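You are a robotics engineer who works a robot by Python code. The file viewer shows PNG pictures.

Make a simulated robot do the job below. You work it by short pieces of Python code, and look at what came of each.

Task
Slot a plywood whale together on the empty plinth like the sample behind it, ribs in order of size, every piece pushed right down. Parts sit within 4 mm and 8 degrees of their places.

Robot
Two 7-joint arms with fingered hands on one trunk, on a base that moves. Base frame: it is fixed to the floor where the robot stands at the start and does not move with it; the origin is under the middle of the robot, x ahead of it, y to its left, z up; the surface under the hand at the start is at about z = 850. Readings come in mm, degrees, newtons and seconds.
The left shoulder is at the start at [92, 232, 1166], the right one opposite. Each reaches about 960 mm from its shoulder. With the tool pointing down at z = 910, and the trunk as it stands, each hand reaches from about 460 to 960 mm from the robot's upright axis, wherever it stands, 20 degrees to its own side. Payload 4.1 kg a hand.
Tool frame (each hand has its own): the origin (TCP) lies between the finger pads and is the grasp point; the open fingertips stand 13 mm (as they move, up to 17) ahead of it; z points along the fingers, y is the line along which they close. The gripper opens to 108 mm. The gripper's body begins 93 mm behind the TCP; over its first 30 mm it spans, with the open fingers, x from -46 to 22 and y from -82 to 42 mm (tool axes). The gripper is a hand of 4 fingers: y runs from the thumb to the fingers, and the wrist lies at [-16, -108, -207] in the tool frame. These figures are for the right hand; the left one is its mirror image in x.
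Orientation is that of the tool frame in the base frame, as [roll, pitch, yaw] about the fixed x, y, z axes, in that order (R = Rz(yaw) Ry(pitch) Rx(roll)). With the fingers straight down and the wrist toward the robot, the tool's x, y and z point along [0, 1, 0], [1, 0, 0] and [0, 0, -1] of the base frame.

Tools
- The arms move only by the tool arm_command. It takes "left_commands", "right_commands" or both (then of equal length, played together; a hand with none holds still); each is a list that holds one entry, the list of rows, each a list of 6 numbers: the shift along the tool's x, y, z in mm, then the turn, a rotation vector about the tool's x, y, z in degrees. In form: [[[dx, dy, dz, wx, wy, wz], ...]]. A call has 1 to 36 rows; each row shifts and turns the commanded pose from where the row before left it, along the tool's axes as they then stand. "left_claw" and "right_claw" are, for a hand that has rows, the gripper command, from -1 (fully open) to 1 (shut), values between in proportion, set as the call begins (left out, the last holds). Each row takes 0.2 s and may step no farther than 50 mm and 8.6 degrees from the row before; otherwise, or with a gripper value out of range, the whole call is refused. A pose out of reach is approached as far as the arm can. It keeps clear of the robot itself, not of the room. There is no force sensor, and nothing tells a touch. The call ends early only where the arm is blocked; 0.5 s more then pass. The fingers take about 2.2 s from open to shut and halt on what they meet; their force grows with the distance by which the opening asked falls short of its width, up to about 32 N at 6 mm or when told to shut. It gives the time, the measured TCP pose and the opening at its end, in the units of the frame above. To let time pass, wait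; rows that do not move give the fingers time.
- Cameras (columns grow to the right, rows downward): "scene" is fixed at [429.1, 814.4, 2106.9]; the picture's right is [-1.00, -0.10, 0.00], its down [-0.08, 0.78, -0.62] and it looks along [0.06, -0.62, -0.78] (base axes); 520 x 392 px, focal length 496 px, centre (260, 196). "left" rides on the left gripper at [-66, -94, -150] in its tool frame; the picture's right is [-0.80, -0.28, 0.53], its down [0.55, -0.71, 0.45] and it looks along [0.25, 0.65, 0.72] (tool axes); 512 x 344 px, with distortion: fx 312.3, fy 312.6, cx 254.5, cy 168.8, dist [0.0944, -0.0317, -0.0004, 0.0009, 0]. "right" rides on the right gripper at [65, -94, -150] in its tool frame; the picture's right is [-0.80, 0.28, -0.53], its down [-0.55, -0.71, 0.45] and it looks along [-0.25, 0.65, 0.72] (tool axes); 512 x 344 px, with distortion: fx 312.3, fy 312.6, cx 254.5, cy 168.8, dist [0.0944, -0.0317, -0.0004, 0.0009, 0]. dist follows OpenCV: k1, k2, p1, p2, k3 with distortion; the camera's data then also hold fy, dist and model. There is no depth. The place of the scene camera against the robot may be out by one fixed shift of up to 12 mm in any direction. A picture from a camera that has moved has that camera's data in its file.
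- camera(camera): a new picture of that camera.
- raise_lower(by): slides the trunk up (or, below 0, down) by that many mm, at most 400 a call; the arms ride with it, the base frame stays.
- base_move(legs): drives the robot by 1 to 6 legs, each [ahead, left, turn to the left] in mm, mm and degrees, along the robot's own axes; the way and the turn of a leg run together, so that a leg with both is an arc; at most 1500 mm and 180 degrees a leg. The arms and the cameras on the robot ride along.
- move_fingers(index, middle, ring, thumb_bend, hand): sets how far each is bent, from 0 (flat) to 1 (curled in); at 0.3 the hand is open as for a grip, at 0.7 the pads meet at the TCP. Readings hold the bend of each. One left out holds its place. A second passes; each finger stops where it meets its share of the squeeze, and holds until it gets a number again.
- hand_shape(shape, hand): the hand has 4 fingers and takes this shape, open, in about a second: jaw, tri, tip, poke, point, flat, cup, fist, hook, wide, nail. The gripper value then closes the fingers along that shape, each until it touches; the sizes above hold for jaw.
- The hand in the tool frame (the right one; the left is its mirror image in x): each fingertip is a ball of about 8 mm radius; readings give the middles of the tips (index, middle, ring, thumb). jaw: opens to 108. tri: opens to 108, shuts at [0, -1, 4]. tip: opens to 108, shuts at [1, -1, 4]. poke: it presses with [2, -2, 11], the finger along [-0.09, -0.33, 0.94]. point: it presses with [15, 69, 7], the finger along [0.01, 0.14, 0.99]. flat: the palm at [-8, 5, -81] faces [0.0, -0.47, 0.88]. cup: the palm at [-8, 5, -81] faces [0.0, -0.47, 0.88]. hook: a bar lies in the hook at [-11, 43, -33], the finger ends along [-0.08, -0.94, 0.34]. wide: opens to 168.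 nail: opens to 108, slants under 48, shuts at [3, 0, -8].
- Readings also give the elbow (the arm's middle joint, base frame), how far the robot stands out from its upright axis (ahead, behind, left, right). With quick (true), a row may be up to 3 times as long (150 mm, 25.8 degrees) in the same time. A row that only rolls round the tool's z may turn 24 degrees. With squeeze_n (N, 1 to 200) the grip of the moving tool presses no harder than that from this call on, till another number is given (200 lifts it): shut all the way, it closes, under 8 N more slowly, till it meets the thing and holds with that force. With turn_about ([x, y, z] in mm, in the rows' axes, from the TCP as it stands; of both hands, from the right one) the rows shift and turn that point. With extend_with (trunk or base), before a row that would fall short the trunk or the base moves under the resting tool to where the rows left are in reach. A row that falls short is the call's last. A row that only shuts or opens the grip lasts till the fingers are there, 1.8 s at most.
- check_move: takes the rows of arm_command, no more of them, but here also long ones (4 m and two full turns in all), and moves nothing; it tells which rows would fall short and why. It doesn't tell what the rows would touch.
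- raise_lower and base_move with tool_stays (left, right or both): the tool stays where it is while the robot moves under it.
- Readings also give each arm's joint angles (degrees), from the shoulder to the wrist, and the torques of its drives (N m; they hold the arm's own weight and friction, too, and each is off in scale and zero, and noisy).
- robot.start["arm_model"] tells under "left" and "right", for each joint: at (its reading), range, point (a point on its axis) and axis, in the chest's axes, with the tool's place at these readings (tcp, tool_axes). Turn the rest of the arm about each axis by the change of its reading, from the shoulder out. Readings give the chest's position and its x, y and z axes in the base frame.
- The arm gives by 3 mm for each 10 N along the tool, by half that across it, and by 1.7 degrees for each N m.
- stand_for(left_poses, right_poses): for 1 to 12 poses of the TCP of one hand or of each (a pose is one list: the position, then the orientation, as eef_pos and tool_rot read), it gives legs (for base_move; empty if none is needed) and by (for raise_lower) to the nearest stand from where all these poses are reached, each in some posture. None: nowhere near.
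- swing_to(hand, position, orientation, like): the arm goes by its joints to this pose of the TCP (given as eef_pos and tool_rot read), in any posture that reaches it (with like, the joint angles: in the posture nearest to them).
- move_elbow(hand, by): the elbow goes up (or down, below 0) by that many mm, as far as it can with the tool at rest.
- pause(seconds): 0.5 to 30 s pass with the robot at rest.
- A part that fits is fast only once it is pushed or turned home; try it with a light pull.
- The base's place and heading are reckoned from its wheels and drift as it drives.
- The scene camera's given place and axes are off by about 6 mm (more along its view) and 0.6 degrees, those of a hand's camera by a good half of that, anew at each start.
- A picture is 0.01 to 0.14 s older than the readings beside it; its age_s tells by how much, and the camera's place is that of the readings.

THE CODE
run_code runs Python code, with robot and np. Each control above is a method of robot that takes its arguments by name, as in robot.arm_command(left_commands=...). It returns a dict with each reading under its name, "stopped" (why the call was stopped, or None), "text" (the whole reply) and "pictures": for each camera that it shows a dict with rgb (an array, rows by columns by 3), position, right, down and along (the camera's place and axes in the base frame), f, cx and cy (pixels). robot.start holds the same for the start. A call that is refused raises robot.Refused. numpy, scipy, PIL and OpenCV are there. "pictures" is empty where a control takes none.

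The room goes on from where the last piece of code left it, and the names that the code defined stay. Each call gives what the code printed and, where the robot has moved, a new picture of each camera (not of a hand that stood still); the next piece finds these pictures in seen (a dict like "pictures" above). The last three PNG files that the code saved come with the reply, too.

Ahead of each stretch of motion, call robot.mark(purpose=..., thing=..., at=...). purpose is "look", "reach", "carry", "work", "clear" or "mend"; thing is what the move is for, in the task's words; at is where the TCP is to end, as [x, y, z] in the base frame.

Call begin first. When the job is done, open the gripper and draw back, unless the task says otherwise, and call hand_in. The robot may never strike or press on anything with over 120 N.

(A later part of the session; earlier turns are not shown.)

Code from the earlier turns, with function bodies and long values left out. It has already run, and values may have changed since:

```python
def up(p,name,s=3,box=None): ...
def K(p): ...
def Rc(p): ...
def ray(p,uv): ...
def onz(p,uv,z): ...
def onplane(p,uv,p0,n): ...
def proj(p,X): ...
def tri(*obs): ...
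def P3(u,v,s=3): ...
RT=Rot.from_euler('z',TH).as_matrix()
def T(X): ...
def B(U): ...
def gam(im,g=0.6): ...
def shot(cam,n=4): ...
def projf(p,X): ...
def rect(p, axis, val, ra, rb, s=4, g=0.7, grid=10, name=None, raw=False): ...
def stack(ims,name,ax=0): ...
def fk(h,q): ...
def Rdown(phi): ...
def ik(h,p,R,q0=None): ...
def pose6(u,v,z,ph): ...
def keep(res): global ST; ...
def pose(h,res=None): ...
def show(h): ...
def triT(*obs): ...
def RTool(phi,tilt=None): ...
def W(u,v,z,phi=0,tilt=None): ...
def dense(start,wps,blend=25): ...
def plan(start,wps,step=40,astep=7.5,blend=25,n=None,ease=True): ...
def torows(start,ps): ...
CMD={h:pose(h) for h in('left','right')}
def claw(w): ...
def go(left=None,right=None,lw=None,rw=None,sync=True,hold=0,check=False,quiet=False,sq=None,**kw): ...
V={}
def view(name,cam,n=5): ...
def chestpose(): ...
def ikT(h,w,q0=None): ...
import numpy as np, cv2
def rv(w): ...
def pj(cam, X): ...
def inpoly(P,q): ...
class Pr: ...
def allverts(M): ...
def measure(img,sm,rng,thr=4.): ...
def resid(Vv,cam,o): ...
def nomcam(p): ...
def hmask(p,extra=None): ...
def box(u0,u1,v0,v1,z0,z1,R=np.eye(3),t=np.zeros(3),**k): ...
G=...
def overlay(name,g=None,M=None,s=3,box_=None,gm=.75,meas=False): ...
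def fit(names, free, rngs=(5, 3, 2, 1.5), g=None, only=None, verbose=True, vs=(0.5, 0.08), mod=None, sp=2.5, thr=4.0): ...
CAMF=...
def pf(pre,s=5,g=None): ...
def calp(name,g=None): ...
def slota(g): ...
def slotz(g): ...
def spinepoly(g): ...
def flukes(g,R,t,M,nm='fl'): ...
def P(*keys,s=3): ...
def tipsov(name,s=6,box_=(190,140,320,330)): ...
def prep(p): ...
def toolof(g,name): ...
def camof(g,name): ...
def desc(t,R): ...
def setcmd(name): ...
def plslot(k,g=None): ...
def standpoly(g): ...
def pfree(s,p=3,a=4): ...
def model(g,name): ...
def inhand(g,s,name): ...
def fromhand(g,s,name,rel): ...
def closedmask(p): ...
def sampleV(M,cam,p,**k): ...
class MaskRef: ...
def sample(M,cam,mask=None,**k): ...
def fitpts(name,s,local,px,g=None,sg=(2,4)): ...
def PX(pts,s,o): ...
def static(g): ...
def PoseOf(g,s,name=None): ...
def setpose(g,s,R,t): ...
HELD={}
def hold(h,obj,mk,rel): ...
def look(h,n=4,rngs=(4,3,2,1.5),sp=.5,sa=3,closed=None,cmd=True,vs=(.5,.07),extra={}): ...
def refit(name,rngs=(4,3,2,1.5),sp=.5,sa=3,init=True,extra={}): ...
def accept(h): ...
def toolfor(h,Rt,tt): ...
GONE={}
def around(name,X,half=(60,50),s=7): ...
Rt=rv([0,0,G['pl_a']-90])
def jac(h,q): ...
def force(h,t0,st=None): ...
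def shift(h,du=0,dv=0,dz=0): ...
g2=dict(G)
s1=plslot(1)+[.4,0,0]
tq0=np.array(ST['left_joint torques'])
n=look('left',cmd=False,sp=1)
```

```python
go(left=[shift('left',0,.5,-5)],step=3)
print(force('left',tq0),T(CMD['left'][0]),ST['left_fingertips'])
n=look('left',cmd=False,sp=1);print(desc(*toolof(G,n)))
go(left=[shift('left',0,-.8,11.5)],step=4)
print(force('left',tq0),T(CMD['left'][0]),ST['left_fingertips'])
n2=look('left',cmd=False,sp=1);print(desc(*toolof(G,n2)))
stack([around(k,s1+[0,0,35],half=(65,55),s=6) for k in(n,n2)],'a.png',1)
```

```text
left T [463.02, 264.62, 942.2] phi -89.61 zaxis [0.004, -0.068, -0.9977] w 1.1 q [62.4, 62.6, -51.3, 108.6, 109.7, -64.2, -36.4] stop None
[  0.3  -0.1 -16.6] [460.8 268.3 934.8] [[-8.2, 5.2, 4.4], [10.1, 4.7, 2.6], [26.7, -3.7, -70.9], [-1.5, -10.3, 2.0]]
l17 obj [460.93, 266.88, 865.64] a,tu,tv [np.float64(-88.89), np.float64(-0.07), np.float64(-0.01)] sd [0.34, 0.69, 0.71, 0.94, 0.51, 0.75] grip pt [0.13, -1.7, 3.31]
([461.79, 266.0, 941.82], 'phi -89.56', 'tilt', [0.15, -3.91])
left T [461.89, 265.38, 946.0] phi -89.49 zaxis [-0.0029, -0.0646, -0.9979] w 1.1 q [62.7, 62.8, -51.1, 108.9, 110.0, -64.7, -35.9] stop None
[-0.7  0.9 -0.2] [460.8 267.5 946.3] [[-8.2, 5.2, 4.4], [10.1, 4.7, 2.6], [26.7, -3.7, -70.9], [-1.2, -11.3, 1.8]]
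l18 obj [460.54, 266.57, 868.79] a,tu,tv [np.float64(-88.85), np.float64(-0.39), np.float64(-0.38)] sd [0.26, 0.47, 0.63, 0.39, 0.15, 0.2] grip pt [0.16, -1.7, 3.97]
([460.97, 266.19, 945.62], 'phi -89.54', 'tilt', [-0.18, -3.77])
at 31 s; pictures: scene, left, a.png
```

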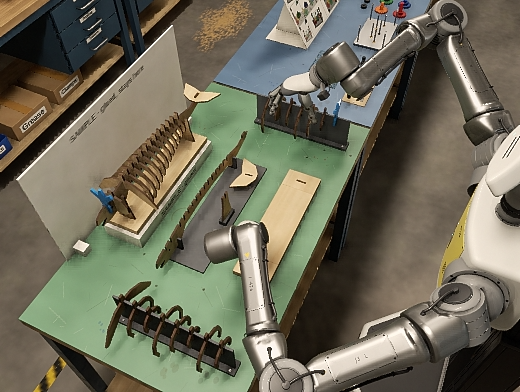

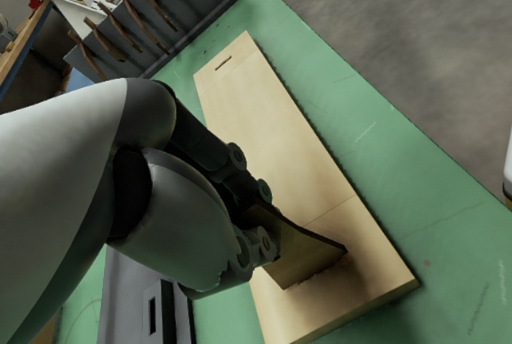

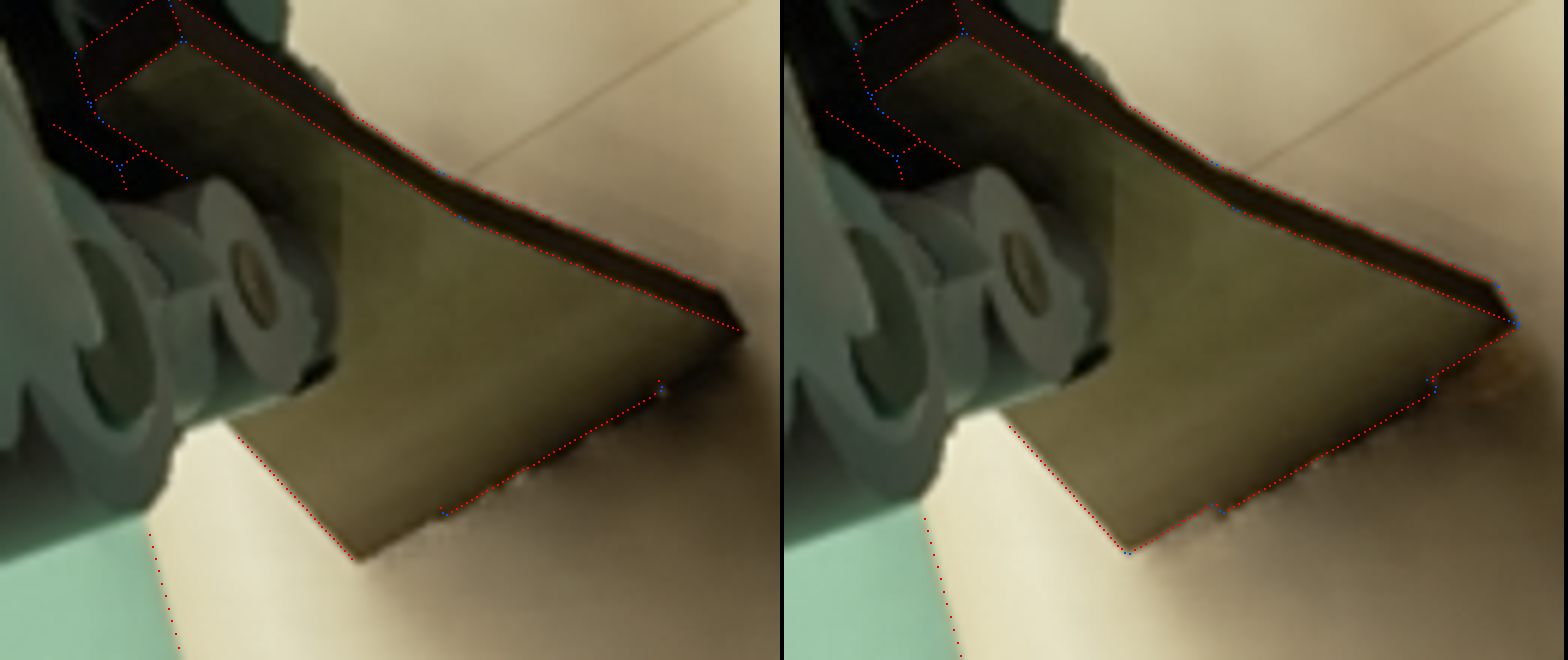

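```python
go(left=[shift('left',0,.8,-4),shift('left',-.5,2,-17)],step=4,blend=1,hold=1)
print(force('left',tq0),T(CMD['left'][0]),ST['left_fingertips'])
n=look('left',cmd=False,sp=1);print(desc(*toolof(G,n)))
go(left=[shift('left',0.5,-1.5,16.5)],step=5)
print(force('left',tq0),T(CMD['left'][0]),ST['left_fingertips'])
n2=look('left',cmd=False,sp=1);print(desc(*toolof(G,n2)))
stack([around(k,s1+[0,0,35],half=(65,55),s=6) for k in(n,n2)],'a.png',1)
```

```text
left T [462.42, 265.68, 941.2] phi -89.61 zaxis [0.0022, -0.068, -0.9977] w 1.2 q [62.0, 62.5, -51.0, 108.6, 109.5, -64.2, -36.6] stop None
[ -0.4   0.5 -26.3] [460.3 269.5 929.3] [[-8.2, 5.2, 4.4], [10.1, 4.7, 2.6], [26.7, -3.7, -70.9], [-1.2, -9.9, 2.3]]
l19 obj [460.49, 266.97, 865.52] a,tu,tv [np.float64(-88.81), np.float64(0.0), np.float64(-0.19)] sd [0.34, 0.68, 0.7, 0.92, 0.51, 0.75] grip pt [0.21, -1.59, 3.0]
([461.34, 266.41, 941.38], 'phi -89.56', 'tilt', [0.3, -3.98])
left T [462.47, 264.95, 946.9] phi -89.69 zaxis [-0.0014, -0.0645, -0.9979] w 1.0 q [62.5, 62.8, -50.6, 109.1, 109.8, -64.9, -35.7] stop None
[ 0.1  0.2 -1. ] [460.8 268.  945.8] [[-8.2, 5.2, 4.4], [10.1, 4.7, 2.6], [26.7, -3.7, -70.9], [-1.8, -10.7, 3.0]]
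l20 obj [460.63, 266.63, 869.7] a,tu,tv [np.float64(-88.97), np.float64(-0.9), np.float64(-0.68)] sd [0.26, 0.46, 0.63, 0.39, 0.14, 0.19] grip pt [0.14, -1.81, 3.91]
([460.44, 266.52, 946.47], 'phi -89.59', 'tilt', [-0.15, -3.77])
at 35 s; pictures: scene, a.png
```

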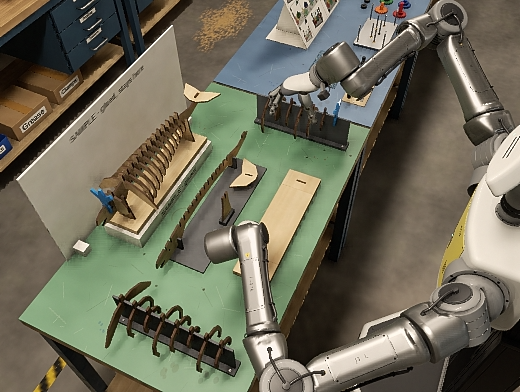

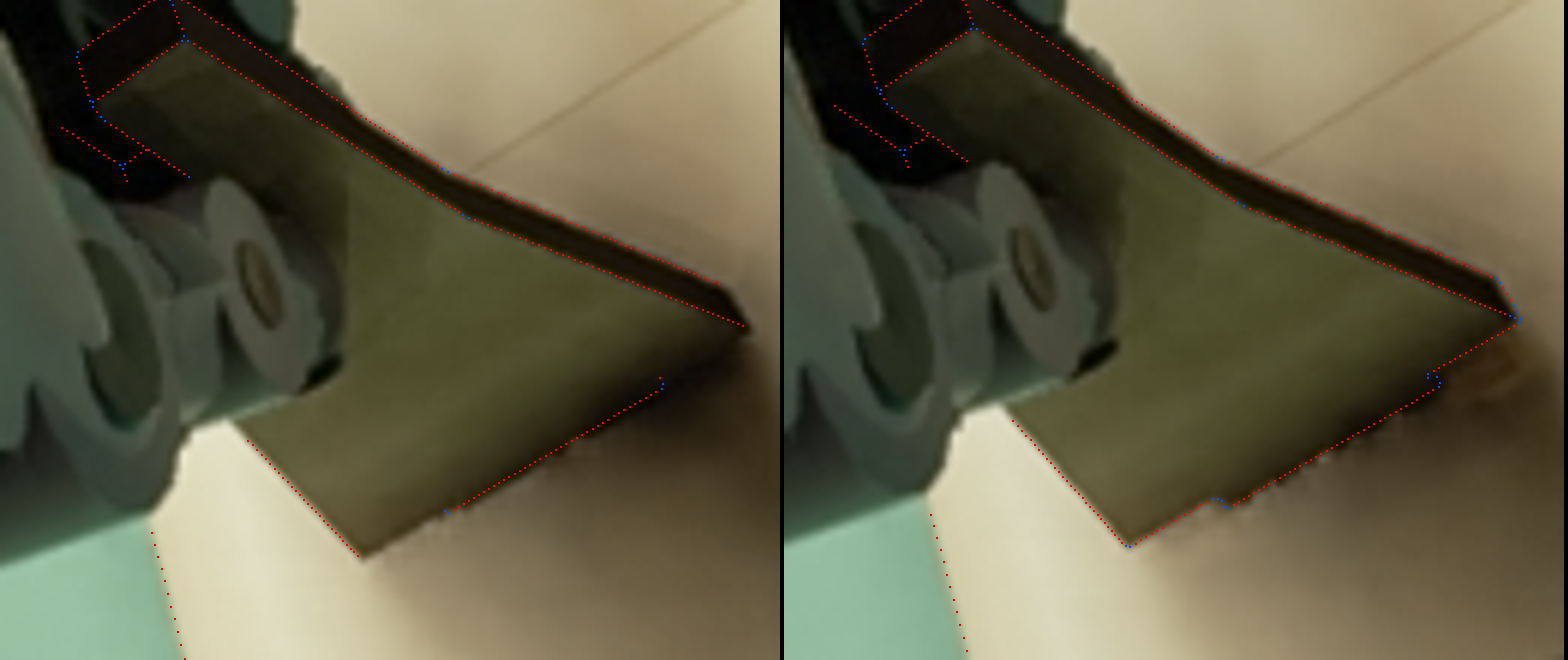

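```python
go(left=[shift('left',0,0,-6.5)],step=4)
print(force('left',tq0))
robot.mark(purpose='clear',thing='head stand',at=B([460,268,1010]).tolist())
go(left=[shift('left',0,0,2)],lw=40,hold=3)
print(ST['left_fingertips'])
del HELD['left']
G.update(s1i_u=G['s1_u'],s1i_v=G['s1_v'],s1i_z=G['s1_z'],s1i_a=G['s1_a'],s1i_tu=0,s1i_tv=0)
G.update(p1_u=460.4,p1_v=267.6,p1_z=868,p1_a=G['pl_a']-90,p1_tu=0,p1_tv=0);GONE['s1']='p1'
res=keep(robot.hand_shape(shape='tri',hand='right'))
CMD['right']=pose('right')
robot.mark(purpose='reach',thing='tail stand',at=B([621,139.5,947]).tolist())
go(left=[W(460.5,267,1000,-89.3),W(460.5,290,1030,-89.3)],right=[W(560,60,1100)],rw=42,blend=20)
na=look('left');nb=look('right')
fit([na],pfree('p1',1,2),rngs=(3,2,1.5),only=['st1'],vs=None,sp=1.5)
overlay(na,s=2.5).save('a.png');overlay(nb,s=2.5).save('b.png')
```

```text
left T [462.16, 264.63, 942.3] phi -89.70 zaxis [0.0003, -0.0663, -0.9978] w 1.0 q [62.1, 62.4, -50.8, 108.9, 109.4, -64.6, -36.0] stop None
[-1.7  0.1 -9.5]
left T [461.98, 265.73, 940.7] phi -89.69 zaxis [-0.0031, -0.0645, -0.9979] w 34.6 q [62.0, 62.5, -50.8, 109.0, 109.4, -64.7, -36.0] stop None
[[-10.3, 25.5, 4.2], [10.1, 23.8, 4.1], [25.9, -8.2, -61.7], [2.1, -26.9, 2.0]]
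left T [459.91, 289.24, 1029.6] phi -89.70 zaxis [0.0017, 0.0, -1.0] w 39.1 q [70.3, 66.2, -48.1, 108.0, 115.2, -73.2, -32.9] stop None
right T [559.98, 60.79, 1100.1] phi 0.10 zaxis [0.0017, -0.0017, -1.0] w 42.2 q [107.7, 47.7, -88.7, 105.1, 73.9, -72.6, 84.9] stop None
left seen [459.45, 289.4, 1029.69] phi -89.54 tilt [0.05, -0.15] vs cmd [-1.05, -0.6, -0.31]
right seen [559.71, 61.67, 1101.73] phi 0.03 tilt [0.03, -0.06] vs cmd [-0.29, 1.67, 1.73]
l21:151/0.12
p1_u=459.93(0.42), p1_v=267.71(0.65), p1_z=867.37(0.84), p1_a=-89.27(0.67), p1_tu=0.09(0.27), p1_tv=-0.16(0.39)
at 40 s; pictures: scene, right, left, a.png, b.png
```

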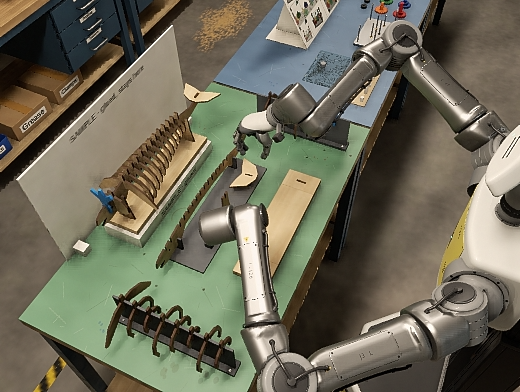

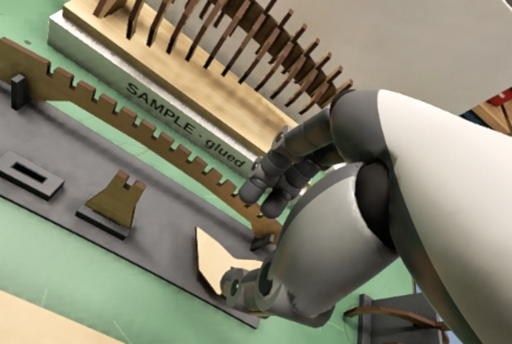

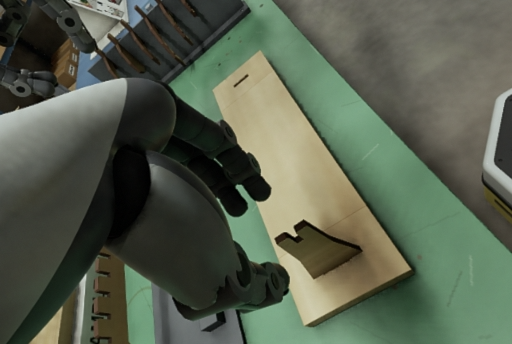

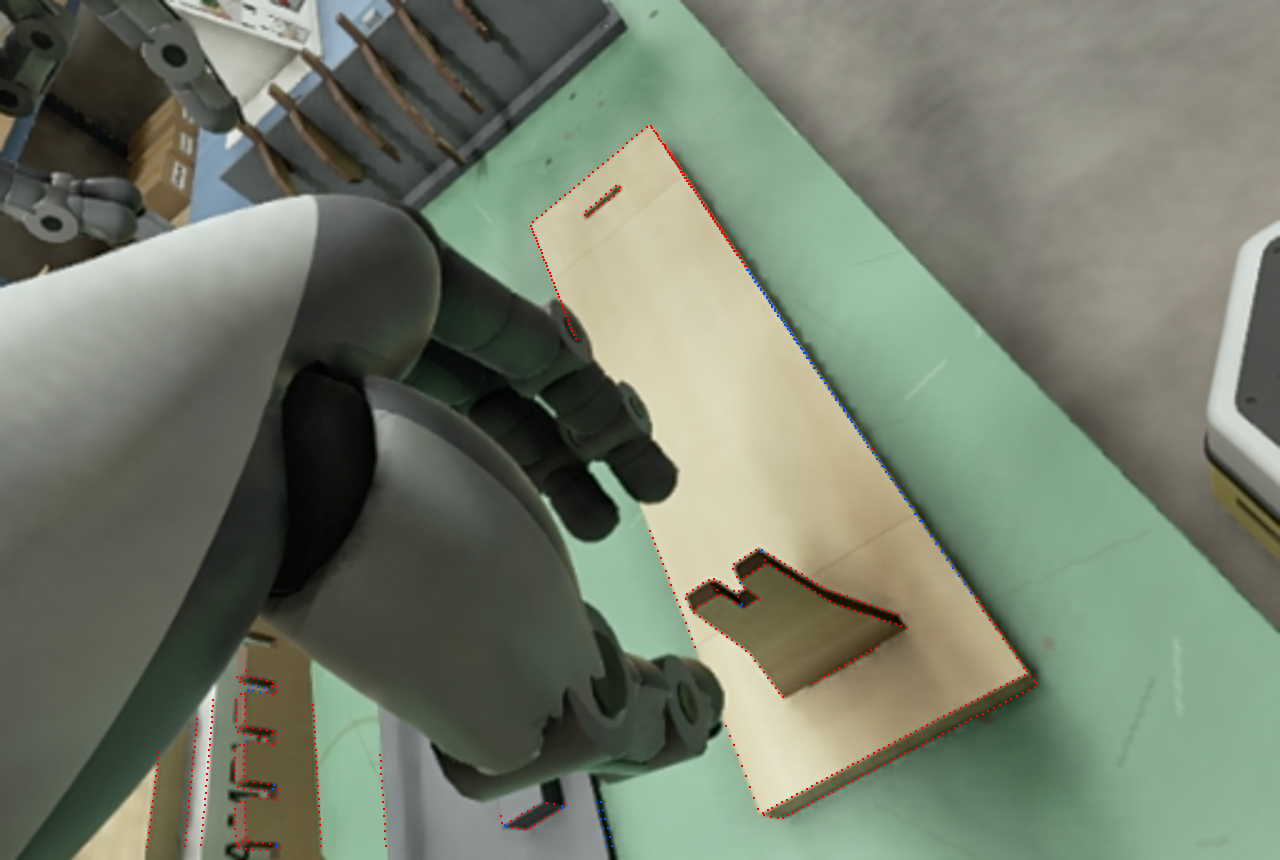

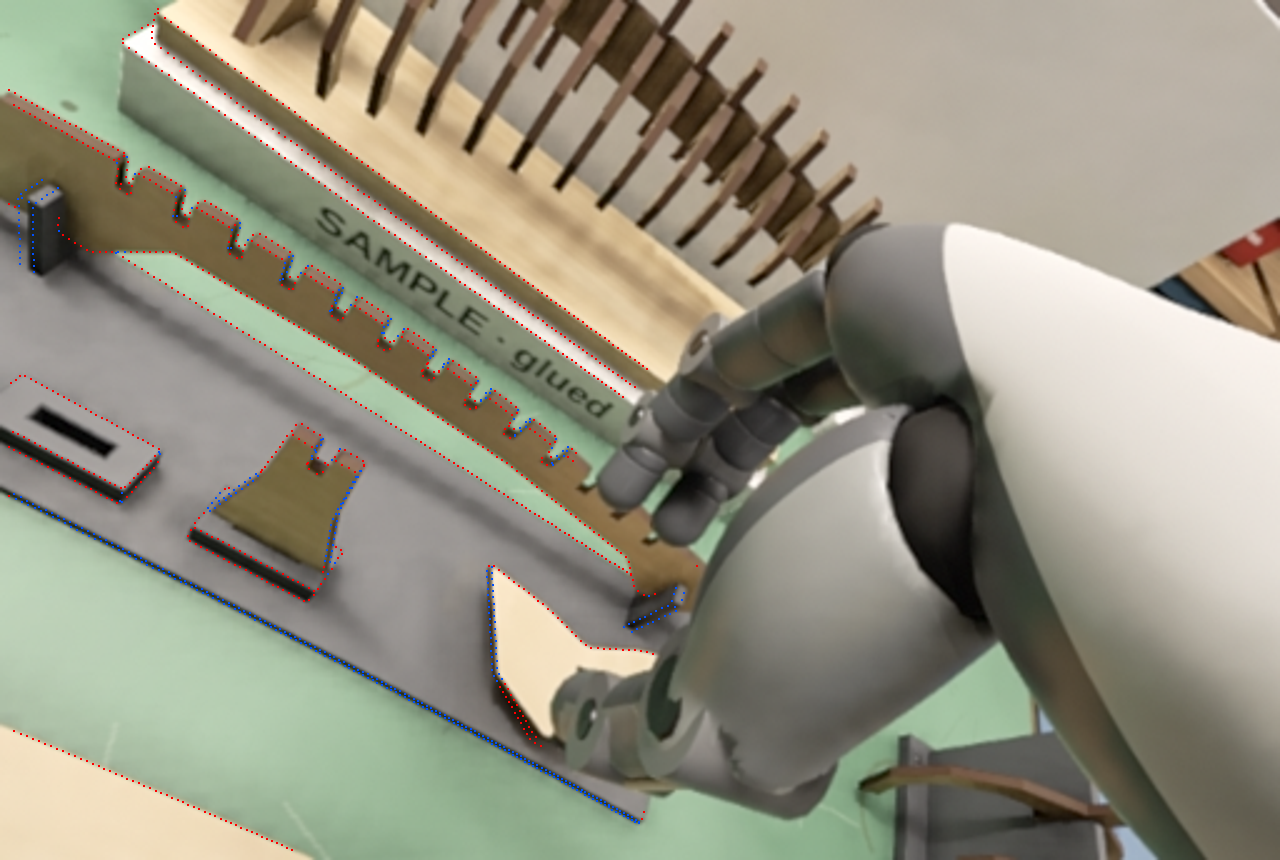

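```python
robot.mark(purpose='reach',thing='tail stand',at=B([622.5,139.5,947]).tolist())
go(left=[W(640,370,1045,0)],right=[W(622.5,139.5,1030,.3),W(622.5,139.5,992,.3)],blend=40)
na=look('left');nb=look('right')
names=['l1','l2','l3','l5','l6','l21',na,'r1','r2','r22',nb]
V['l21']['ov']={'s1':'p1'}
fr={**CAMF,**P('pl_','mt_u','mt_v','mt_a','mt_w','mt_l','ho_','ri_u','ri_v','ri_z','sp_z','fl_u','fl_v','fl_z'),**P('s2_','sn_u','sn_a','sn_v','sn_z',s=1.5),'s2_tu':(0,.3),'s2_tv':(0,.3),'zt':(850,2),**pfree('h5'),**pfree('h6'),**pfree('p1'),'s1_u':1,'s1_v':1,'s1_z':1,'sh_p':.2}
fit(names,fr,rngs=(2,1.5,1.2),vs=(.45,.06))
setcmd(na);setcmd(nb)
tipsov(nb,box_=(130,140,330,330)).save('a.png');overlay(na,s=2.5).save('b.png')
```

```text
left T [641.34, 368.79, 1043.3] phi -0.00 zaxis [0.0017, 0.0087, -1.0] w 39.1 q [78.3, 60.1, -63.7, 94.3, 64.1, -72.5, 53.7] stop None
right T [622.42, 138.64, 990.4] phi 0.10 zaxis [0.0017, -0.0017, -1.0] w 42.1 q [100.1, 30.6, -93.3, 86.6, 65.9, -65.9, 86.1] stop None
left seen [641.18, 368.65, 1043.28] phi -0.03 tilt [0.08, 0.48] vs cmd [1.18, -1.35, -1.72]
right seen [621.82, 140.29, 990.43] phi -0.00 tilt [-0.01, -0.15] vs cmd [-0.68, 0.79, -1.57]
l1:1067/0.11 l2:1141/0.08 l3:1280/0.12 l5:1307/0.13 l6:546/0.11 l21:590/0.13 l23:849/0.12 r1:754/0.13 r2:1154/0.11 r22:998/0.12 r24:1110/0.13
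cl0=1.60(0.46), cl1=2.87(0.46), cl2=3.20(0.51), cr0=-1.80(0.62), cr1=-1.43(0.55), cr2=-1.50(0.58), cl3=0.35(0.05), cl4=0.22(0.05), cl5=0.61(0.03), cr3=0.01(0.06), cr4=0.24(0.06), cr5=-0.50(0.04), pl_u=461.99(0.31), pl_v=92.66(0.35), pl_a=0.66(0.05), pl_w=55.04(0.12), pl_l=210.51(0.22), pl_z=868.67(0.68), pl_su=-0.30(0.35), pl_s1=175.59(0.34), pl_s2=-175.00(0.29), pl_sw=3.52(0.16), pl_sl=15.54(0.33), mt_u=655.92(0.36), mt_v=120.56(0.34), mt_a=0.38(0.04), mt_w=62.51(0.15), mt_l=219.51(0.18), ri_u=865.41(0.52), ri_v=121.64(0.43), ri_z=897.87(0.73), sp_z=917.58(0.71), ho_w=11.65(0.06), ho_l=29.88(0.07), ho_z=870.69(0.65), ho_u=-35.39(0.17), ho_1=109.19(0.17), ho_2=18.67(0.19), sp_zz=872.00(3.00), fl_u=625.81(0.40), fl_v=-27.27(0.37), fl_z=878.38(0.71), s2_u=620.20(0.37), s2_v=139.47(0.33), s2_z=869.87(0.65), s2_a=0.55(0.30), s2_tu=0.13(0.14), sn_u=700.64(0.31), sn_v=121.39(0.31), sn_z=873.96(0.61), sn_a=0.17(0.03), s2_tv=0.06(0.09), zt=849.69(0.65), h5_u=617.15(0.57), h5_v=231.98(0.49), h5_z=890.73(1.26), h5_a=0.87(0.48), h5_tu=0.77(0.24), h5_tv=1.79(0.16), h6_u=461.07(0.51), h6_v=271.92(0.56), h6_z=894.48(1.29), h6_a=-87.90(0.52), h6_tu=-1.32(0.18), h6_tv=2.79(0.28), p1_u=459.70(0.84), p1_v=267.68(1.30), p1_z=866.11(1.87), p1_a=-88.93(0.89), p1_tu=0.04(0.36), p1_tv=0.00(0.57), s1_u=620.08(0.49), s1_v=229.69(0.37), s1_z=869.05(0.77), sh_p=24.00(0.02)
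{'l1': [0.07, 0.06, 0.36, 0.01, -0.02, -0.03], 'l2': [-0.41, -0.25, 0.26, -0.01, 0.01, -0.04], 'l3': [0.27, -0.05, -0.62, -0.0, 0.01, 0.01], 'l5': [0.27, -0.13, 0.39, -0.01, -0.01, -0.03], 'l6': [-0.34, 0.19, -0.25, -0.02, 0.02, 0.01], 'l21': [0.53, -0.09, -0.04, -0.03, -0.01, 0.08], 'l23': [-0.11, 0.22, -0.24, 0.02, 0.04, -0.01], 'r1': [-0.05, 0.02, 0.39, -0.01, -0.04, 0.04], 'r2': [0.15, -0.49, -0.21, -0.04, 0.02, -0.02], 'r22': [-0.52, 0.16, 0.63, 0.04, 0.01, -0.0], 'r24': [0.4, 0.39, -0.79, -0.0, 0.01, -0.02]}
left seen [641.17, 368.47, 1043.45] phi -0.06 tilt [0.09, 0.48] vs cmd [-0.02, -0.17, 0.16]
right seen [622.27, 139.03, 990.56] phi 0.05 tilt [0.01, -0.13] vs cmd [0.45, -1.26, 0.13]
at 44 s; pictures: scene, right, left, a.png, b.png
```

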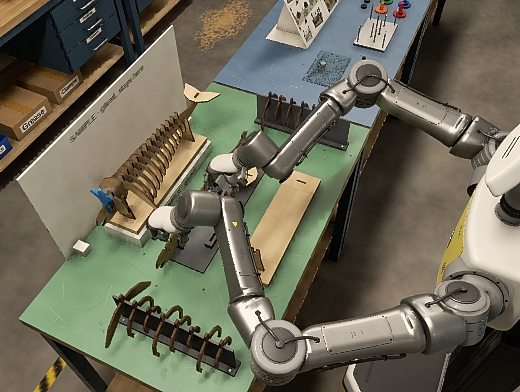

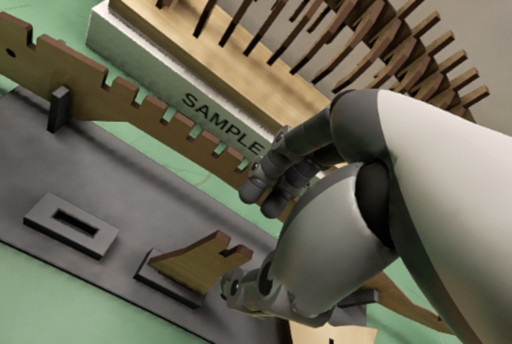

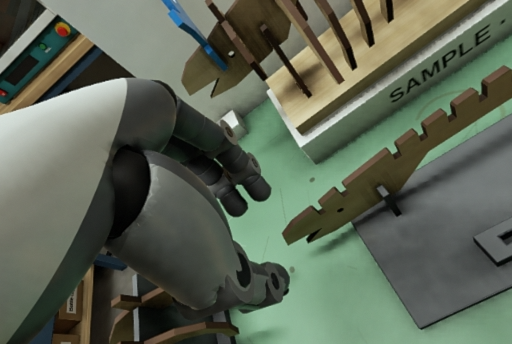

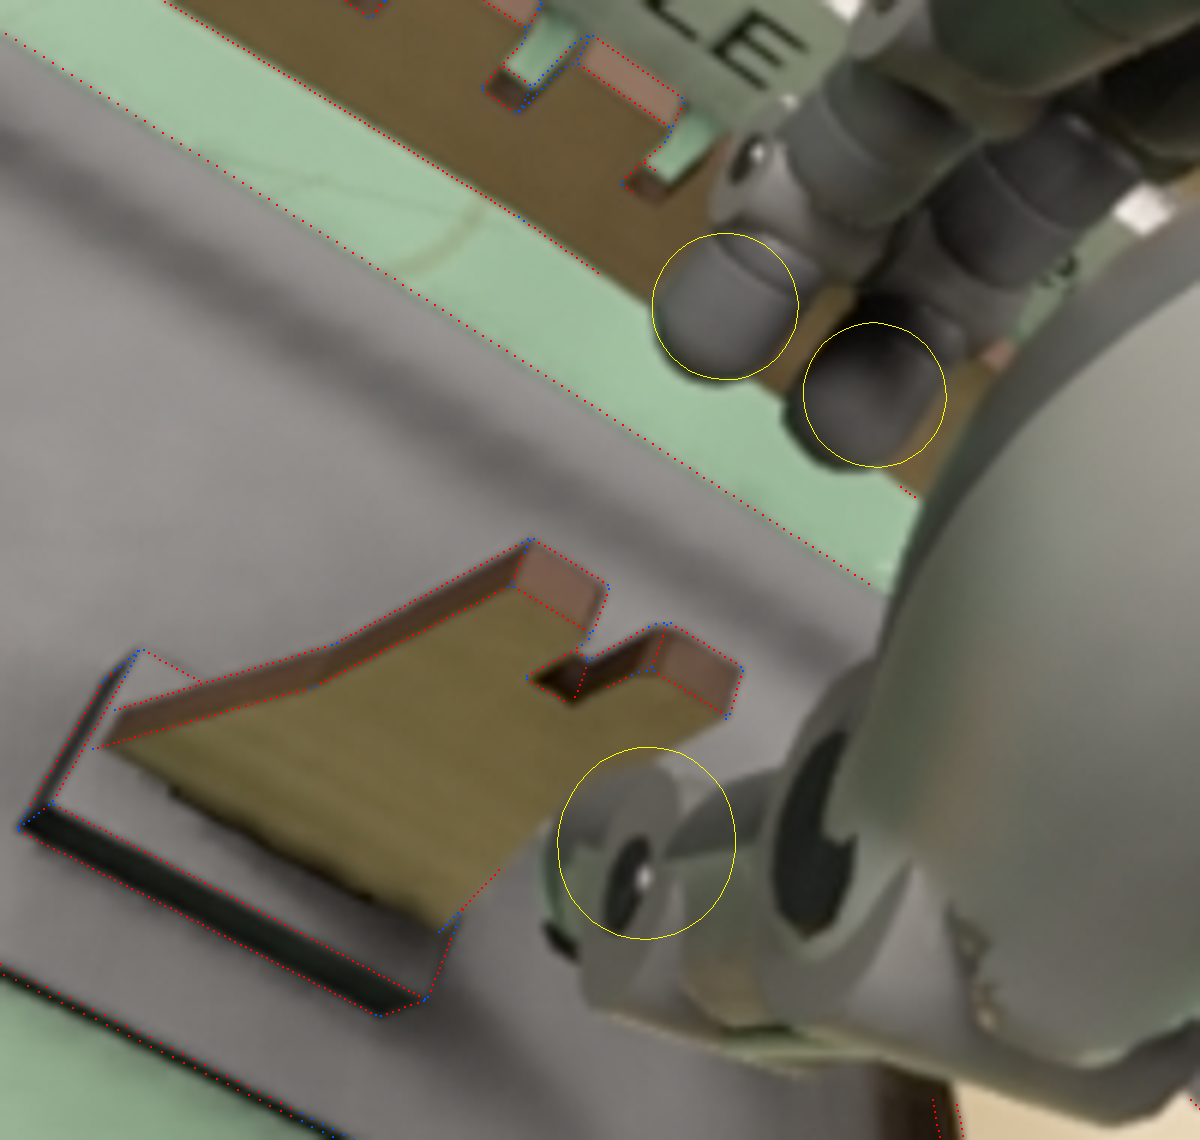

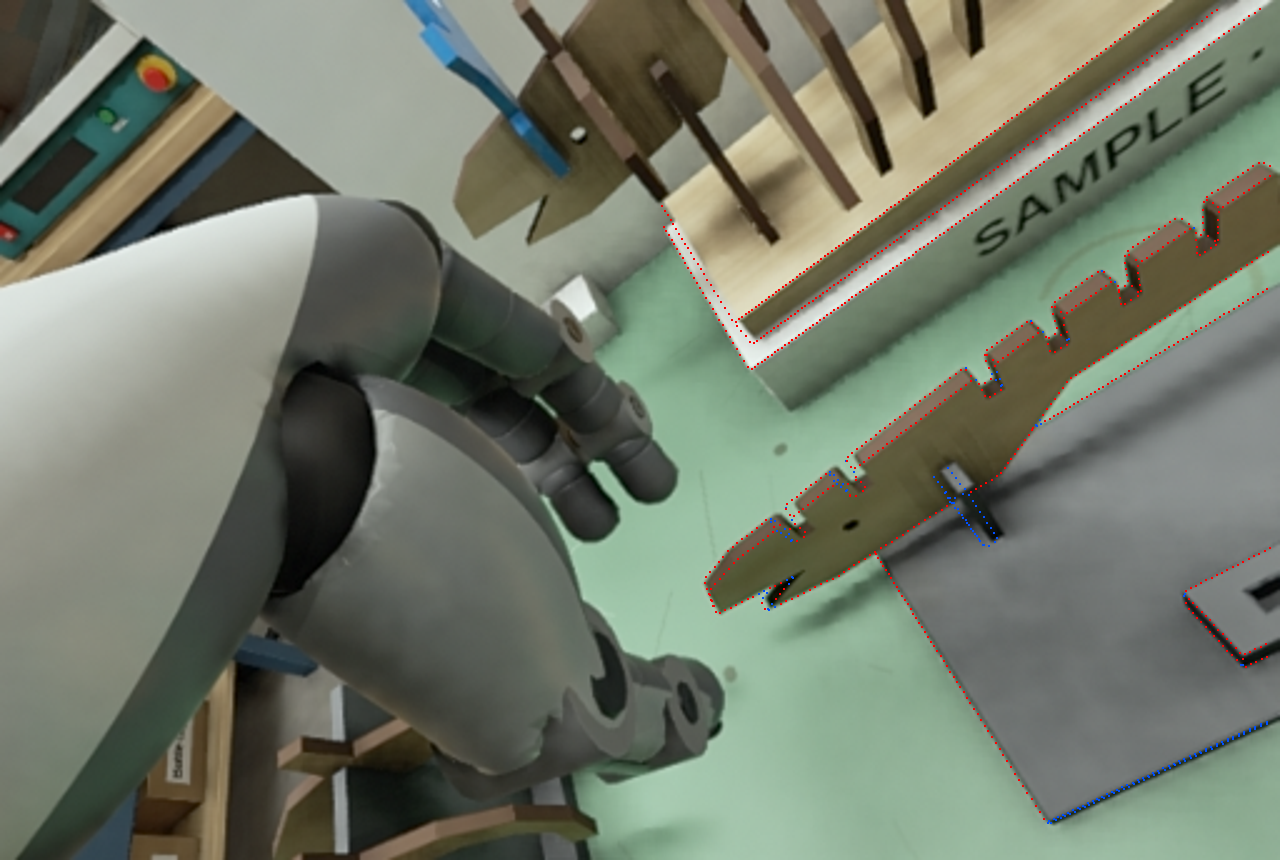

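```python
go(right=[W(622,139.8,947,.4)],step=20)
res=go(right=[],rw=0);print(res['right_fingertips'])
t,R=T(CMD['right'][0]),RT.T@CMD['right'][1];Ro,to=PoseOf(G,'s2');hold('right','s2','st2',(R.T@Ro,R.T@(to-t)))
s2=plslot(2);print(s2)
robot.mark(purpose='carry',thing='tail stand',at=B([s2[0],s2[1],945]).tolist())
go(right=[shift('right',0,0,24)],step=10)
n1=look('right',rngs=(5,4,3,2,1.5),sp=1);accept('right')
u0,v0,z0=T(CMD['right'][0])
go(right=[W(u0,v0,z0+25,.4),W(s2[0],s2[1]+3,1000,90.7),W(s2[0],s2[1]+3,972,90.7)],blend=15)
n2=look('right',rngs=(5,4,3,2,1.5),sp=1)
overlay(n1,s=5,box_=(120,170,300,320)).save('a.png');overlay(n2,s=3).save('b.png')
```

```text
right T [623.47, 139.56, 945.7] phi 0.50 zaxis [-0.007, 0.0034, -1.0] w 42.1 q [96.1, 29.1, -94.3, 85.8, 61.9, -63.9, 87.6] stop None
right T [623.17, 138.91, 945.9] phi 0.60 zaxis [-0.0053, 0.0069, -1.0] w 3.4 q [96.1, 29.2, -94.3, 85.9, 61.8, -63.8, 87.7] stop None
[[8.5, 4.8, 3.2], [-10.5, 5.0, 4.5], [-26.7, -8.3, -60.6], [-0.2, -13.2, 2.4]]
[463.7 -82.3 868.7]
right T [621.18, 140.0, 971.1] phi 0.60 zaxis [-0.0053, 0.0069, -1.0] w 0.3 q [98.6, 30.2, -93.9, 86.6, 64.5, -64.6, 86.8] stop None
right seen [622.03, 139.96, 971.01] phi 0.54 tilt [-0.22, 0.3] vs cmd [0.03, 0.16, 0.01]
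r25 obj [617.5, 140.77, 893.95] a,tu,tv [np.float64(-2.08), np.float64(1.92), np.float64(1.16)] sd [0.42, 0.28, 0.67, 0.38, 0.15, 0.16] grip pt [-0.28, -2.4, 3.48]
right T [466.37, -79.06, 973.2] phi 90.70 zaxis [-0.0018, 0.0035, -1.0] w 0.1 q [84.5, 68.5, -76.0, 106.4, 124.0, -57.0, -43.9] stop None
right seen [466.06, -80.28, 972.65] phi 90.72 tilt [-0.1, 0.19] vs cmd [2.34, -0.95, 0.65]
r26 obj [468.71, -87.54, 894.6] a,tu,tv [np.float64(77.8), np.float64(-2.19), np.float64(-2.61)] sd [0.29, 0.5, 0.64, 0.51, 0.18, 0.28] grip pt [0.65, -4.18, 4.55]
at 53 s; pictures: scene, right, a.png, b.png
```

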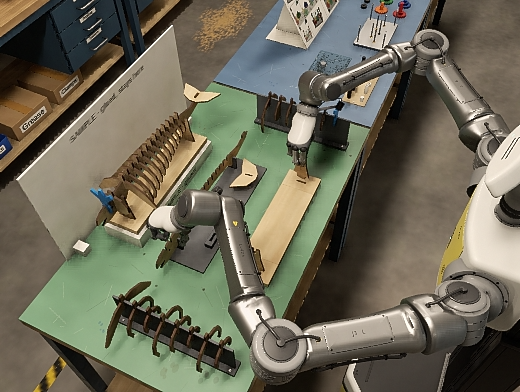

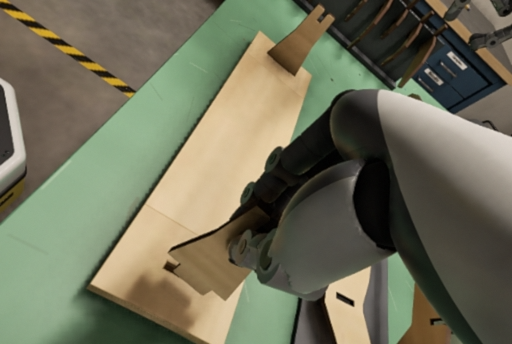

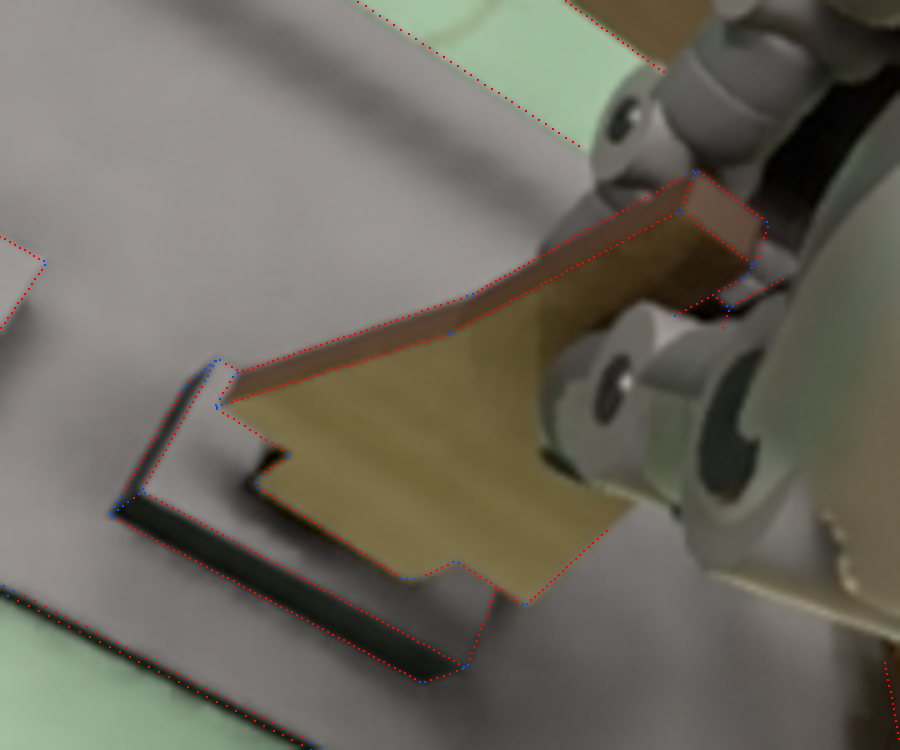

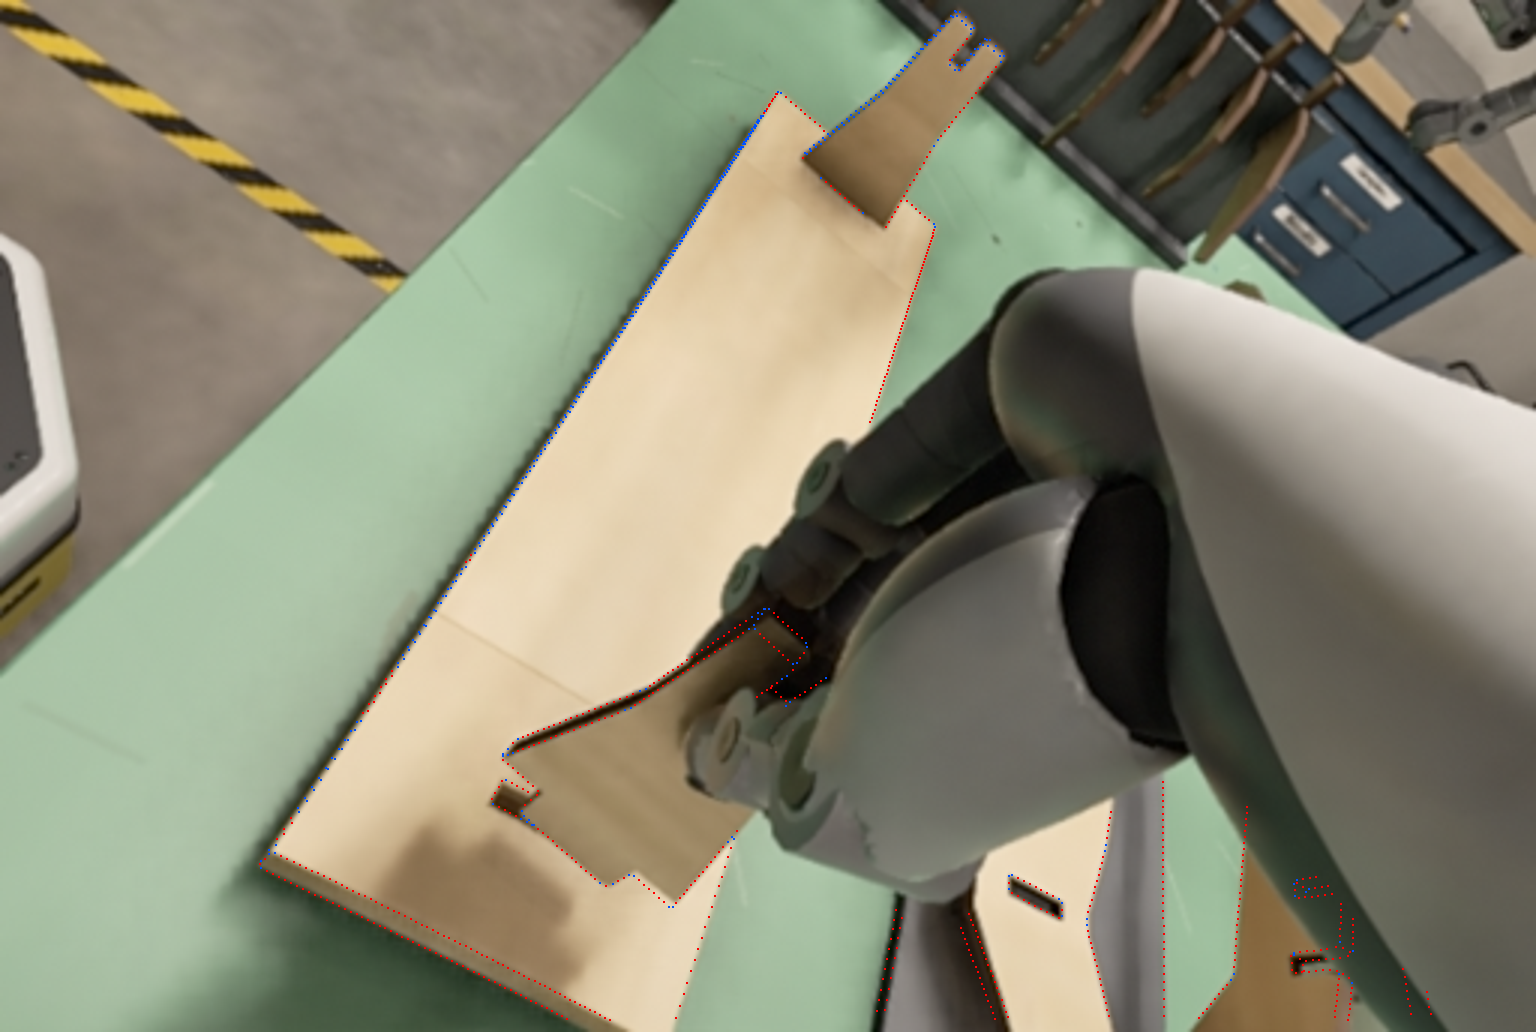

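```python
print(ST['right_fingertips'],ST['right_bend'],V[n1]['st']['right_fingertips'])
names=['l1','l2','l3','l6','l21','l23','r1','r2','r22','r24',n1,n2]
fr={**CAMF,**P('pl_','mt_u','mt_v','mt_a','ho_','ri_u','ri_v','ri_z','sp_z','fl_u','fl_v','fl_z'),**P('s2_','sn_u','sn_a','sn_v','sn_z',s=1.5),'s2_tu':(0,.3),'s2_tv':(0,.3),'zt':(850,2),**pfree('h6'),**pfree('p1'),**pfree('H'+n1),**pfree('H'+n2),'s1_u':1,'s1_v':1,'s1_z':1,**P('st_',s=1),'sh_a0':3,'sh_a1':3,'sh_a2':1,'sh_z0':2,'sh_z1':2,'sh_z2':1,**P('sq_H',s=1.5)}
G['sh_a0']-=1.5;G['sh_a1']-=1.5
fit(names,fr,rngs=(2,1.5,1.2),vs=(.45,.06))
setcmd(n2)
for n in(n1,n2): r_=inhand(G,'H'+n,n);print(r_[1],r_[0]@HELD['right']['gp']+r_[1],np.round(r_[0],3).tolist())
overlay(n2,s=6,box_=(150,130,330,320),gm=.55).save('a.png')
```

```text
[[7.6, 7.0, 3.4], [-9.4, 3.8, 3.8], [-26.3, -4.4, -71.1], [1.0, -10.7, 2.3]] [0.7, 0.71, 1.0, 0.67] [[7.7, 4.7, 3.2], [-9.4, 3.8, 3.8], [-26.6, -6.1, -69.4], [2.1, -11.1, 2.0]]
l1:1067/0.11 l2:1141/0.08 l3:1277/0.12 l6:538/0.11 l21:586/0.13 l23:850/0.12 r1:754/0.13 r2:1156/0.12 r22:997/0.11 r24:1119/0.13 r25:1217/0.14 r26:545/0.17
cl0=1.62(0.49), cl1=2.82(0.47), cl2=3.05(0.55), cr0=-1.54(0.50), cr1=-1.29(0.47), cr2=-1.48(0.55), cl3=0.33(0.05), cl4=0.21(0.05), cl5=0.62(0.03), cr3=0.02(0.05), cr4=0.21(0.05), cr5=-0.49(0.03), pl_u=461.87(0.24), pl_v=93.06(0.24), pl_a=0.67(0.04), pl_w=55.00(0.09), pl_l=210.18(0.14), pl_z=868.95(0.71), pl_su=-0.34(0.31), pl_s1=175.32(0.30), pl_s2=-175.41(0.22), pl_sw=3.53(0.15), pl_sl=15.58(0.30), mt_u=655.64(0.29), mt_v=120.56(0.28), mt_a=0.38(0.04), ri_u=865.38(0.51), ri_v=121.70(0.38), ri_z=897.92(0.78), sp_z=917.63(0.76), ho_w=11.67(0.05), ho_l=29.84(0.07), ho_z=870.86(0.70), ho_u=-35.27(0.12), ho_1=109.23(0.15), ho_2=18.99(0.19), sp_zz=872.00(3.00), fl_u=625.74(0.29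), fl_v=-27.22(0.27), fl_z=878.41(0.70), s2_u=619.98(0.35), s2_v=139.52(0.28), s2_z=870.25(0.73), s2_a=0.45(0.37), s2_tu=0.08(0.17), sn_u=700.49(0.24), sn_v=121.53(0.30), sn_z=874.17(0.67), sn_a=0.17(0.03), s2_tv=0.05(0.11), zt=850.05(0.69), h6_u=461.06(0.55), h6_v=271.82(0.66), h6_z=894.61(1.44), h6_a=-87.95(0.49), h6_tu=-1.44(0.21), h6_tv=2.69(0.34), p1_u=459.36(0.53), p1_v=268.15(0.93), p1_z=866.25(1.25), p1_a=-88.69(0.85), p1_tu=0.17(0.29), p1_tv=0.25(0.49), Hr25_u=619.55(0.84), Hr25_v=139.68(0.58), Hr25_z=967.68(1.39), Hr25_a=-2.25(0.46), Hr25_tu=1.83(0.31), Hr25_tv=1.07(0.24), Hr26_u=464.94(0.61), Hr26_v=-84.73(0.92), Hr26_z=968.39(1.42), Hr26_a=77.49(0.67), Hr26_tu=-2.55(0.23), Hr26_tv=-1.97(0.37), s1_u=619.92(0.49), s1_v=229.73(0.34), s1_z=869.20(0.79), st_wb=28.42(0.18), st_wm=16.97(0.12), st_hm=54.45(0.76), st_wt=13.95(0.09), st_h=100.55(0.65), st_s=3.20(0.09), st_c=0.78(0.20), st_d=16.31(0.28), st_ten=15.17(0.23), st_tl=16.47(0.50), st_tc=1.17(0.89), sh_a0=232.06(0.64), sh_a1=203.80(0.29), sh_a2=147.64(0.18), sh_z0=57.55(0.48), sh_z1=62.46(0.19), sh_z2=72.07(0.16), sq_H0a=196.75(1.50), sq_H0b=-0.76(0.37), sq_H1a=236.49(1.44), sq_H1b=-3.59(0.54), sq_H2a=268.81(1.26), sq_H2b=3.36(1.14), sq_H3a=247.60(1.46), sq_H3b=17.11(1.25), sq_H4a=283.10(1.10), sq_H4b=24.38(0.97), sq_H5a=276.47(0.75), sq_H5b=43.73(1.21), sq_H6a=257.86(1.38), sq_H6b=53.40(0.73)
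{'l1': [0.1, 0.06, 0.45, 0.01, -0.03, -0.03], 'l2': [-0.41, -0.23, 0.34, -0.01, 0.01, -0.04], 'l3': [0.23, -0.01, -0.49, -0.0, 0.01, 0.0], 'l6': [-0.43, 0.07, -0.27, -0.02, 0.02, 0.0], 'l21': [0.42, -0.23, -0.06, -0.03, -0.01, 0.07], 'l23': [-0.08, 0.22, -0.11, 0.02, 0.05, -0.02], 'r1': [-0.1, 0.07, 0.39, -0.01, -0.03, 0.04], 'r2': [0.05, -0.35, -0.2, -0.03, 0.02, -0.01], 'r22': [-0.62, 0.28, 0.74, 0.05, 0.02, 0.0], 'r24': [0.27, 0.55, -0.66, 0.01, 0.03, -0.01], 'r25': [0.54, -0.34, -0.29, -0.02, -0.04, -0.01], 'r26': [0.14, -0.14, 0.05, -0.0, -0.01, -0.01]}
right seen [465.83, -79.75, 972.72] phi 90.71 tilt [-0.08, 0.2] vs cmd [-0.23, 0.53, 0.07]
[ 0.1 -4.  77.1] [-0.5 -2.4  3.5] [[-0.048, 0.999, -0.014], [0.998, 0.049, 0.027], [0.028, -0.012, -1.0]]
[-2.9 -7.5 77.8] [ 0.9 -5.   4.3] [[-0.229, 0.972, 0.045], [0.973, 0.228, 0.038], [0.027, 0.053, -0.998]]
at 53 s; pictures: a.png
```

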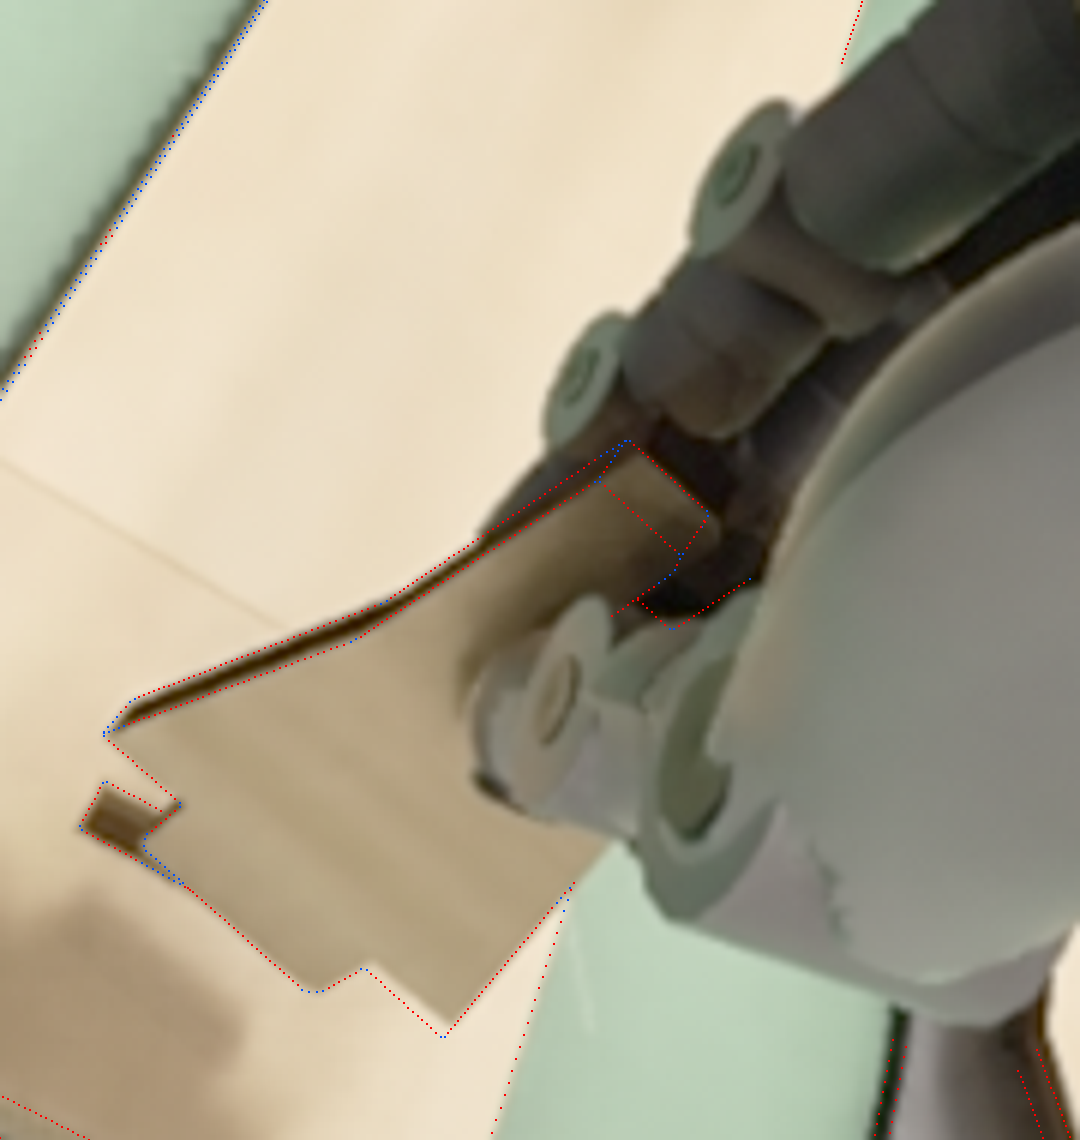

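```python
e=-2.9
fitpts(n2,'H'+n2,[(e,14,100.5),(e,4,100.5),(e,28.4,0),(e,15.2,0),(e,-15.2,0),(e,-28.4,0)],PX([(637,457),(715,528),(112,737),(180,803),(365,968),(450,1024)],6,(150,130)),sg=(2,5))
refit(n2,rngs=(1.5,1.2,1.2),init=False,sp=1,sa=8)
overlay(n2,s=6,box_=(150,180,300,320),gm=.55).save('a.png')
accept('right');hold('right','s2','st2',HELD['right']['rel'])
s2=plslot(2)+[.3,0,0];Rt2=rv([0,0,G['pl_a']+90]);print(s2,desc(T(toolfor('right',Rt2,s2)[0]),RT.T@toolfor('right',Rt2,s2)[1]))
```

```text
pt resid [-0.4, -0.2, 0.3, 0.3, -1.3, -0.3, 0.9, 0.2, 0.7, -1.0, -0.3, 1.1]
r26 obj [468.6, -86.89, 896.02] a,tu,tv [np.float64(79.78), np.float64(-1.21), np.float64(-4.56)] sd [0.26, 0.42, 0.63, 0.4, 0.13, 0.17] grip pt [-0.76, -1.59, 3.31]
[463.9 -82.3 868.9] ([462.55, -81.57, 946.02], 'phi 101.54', 'tilt', [-2.17, 4.42])
at 53 s; pictures: a.png
```

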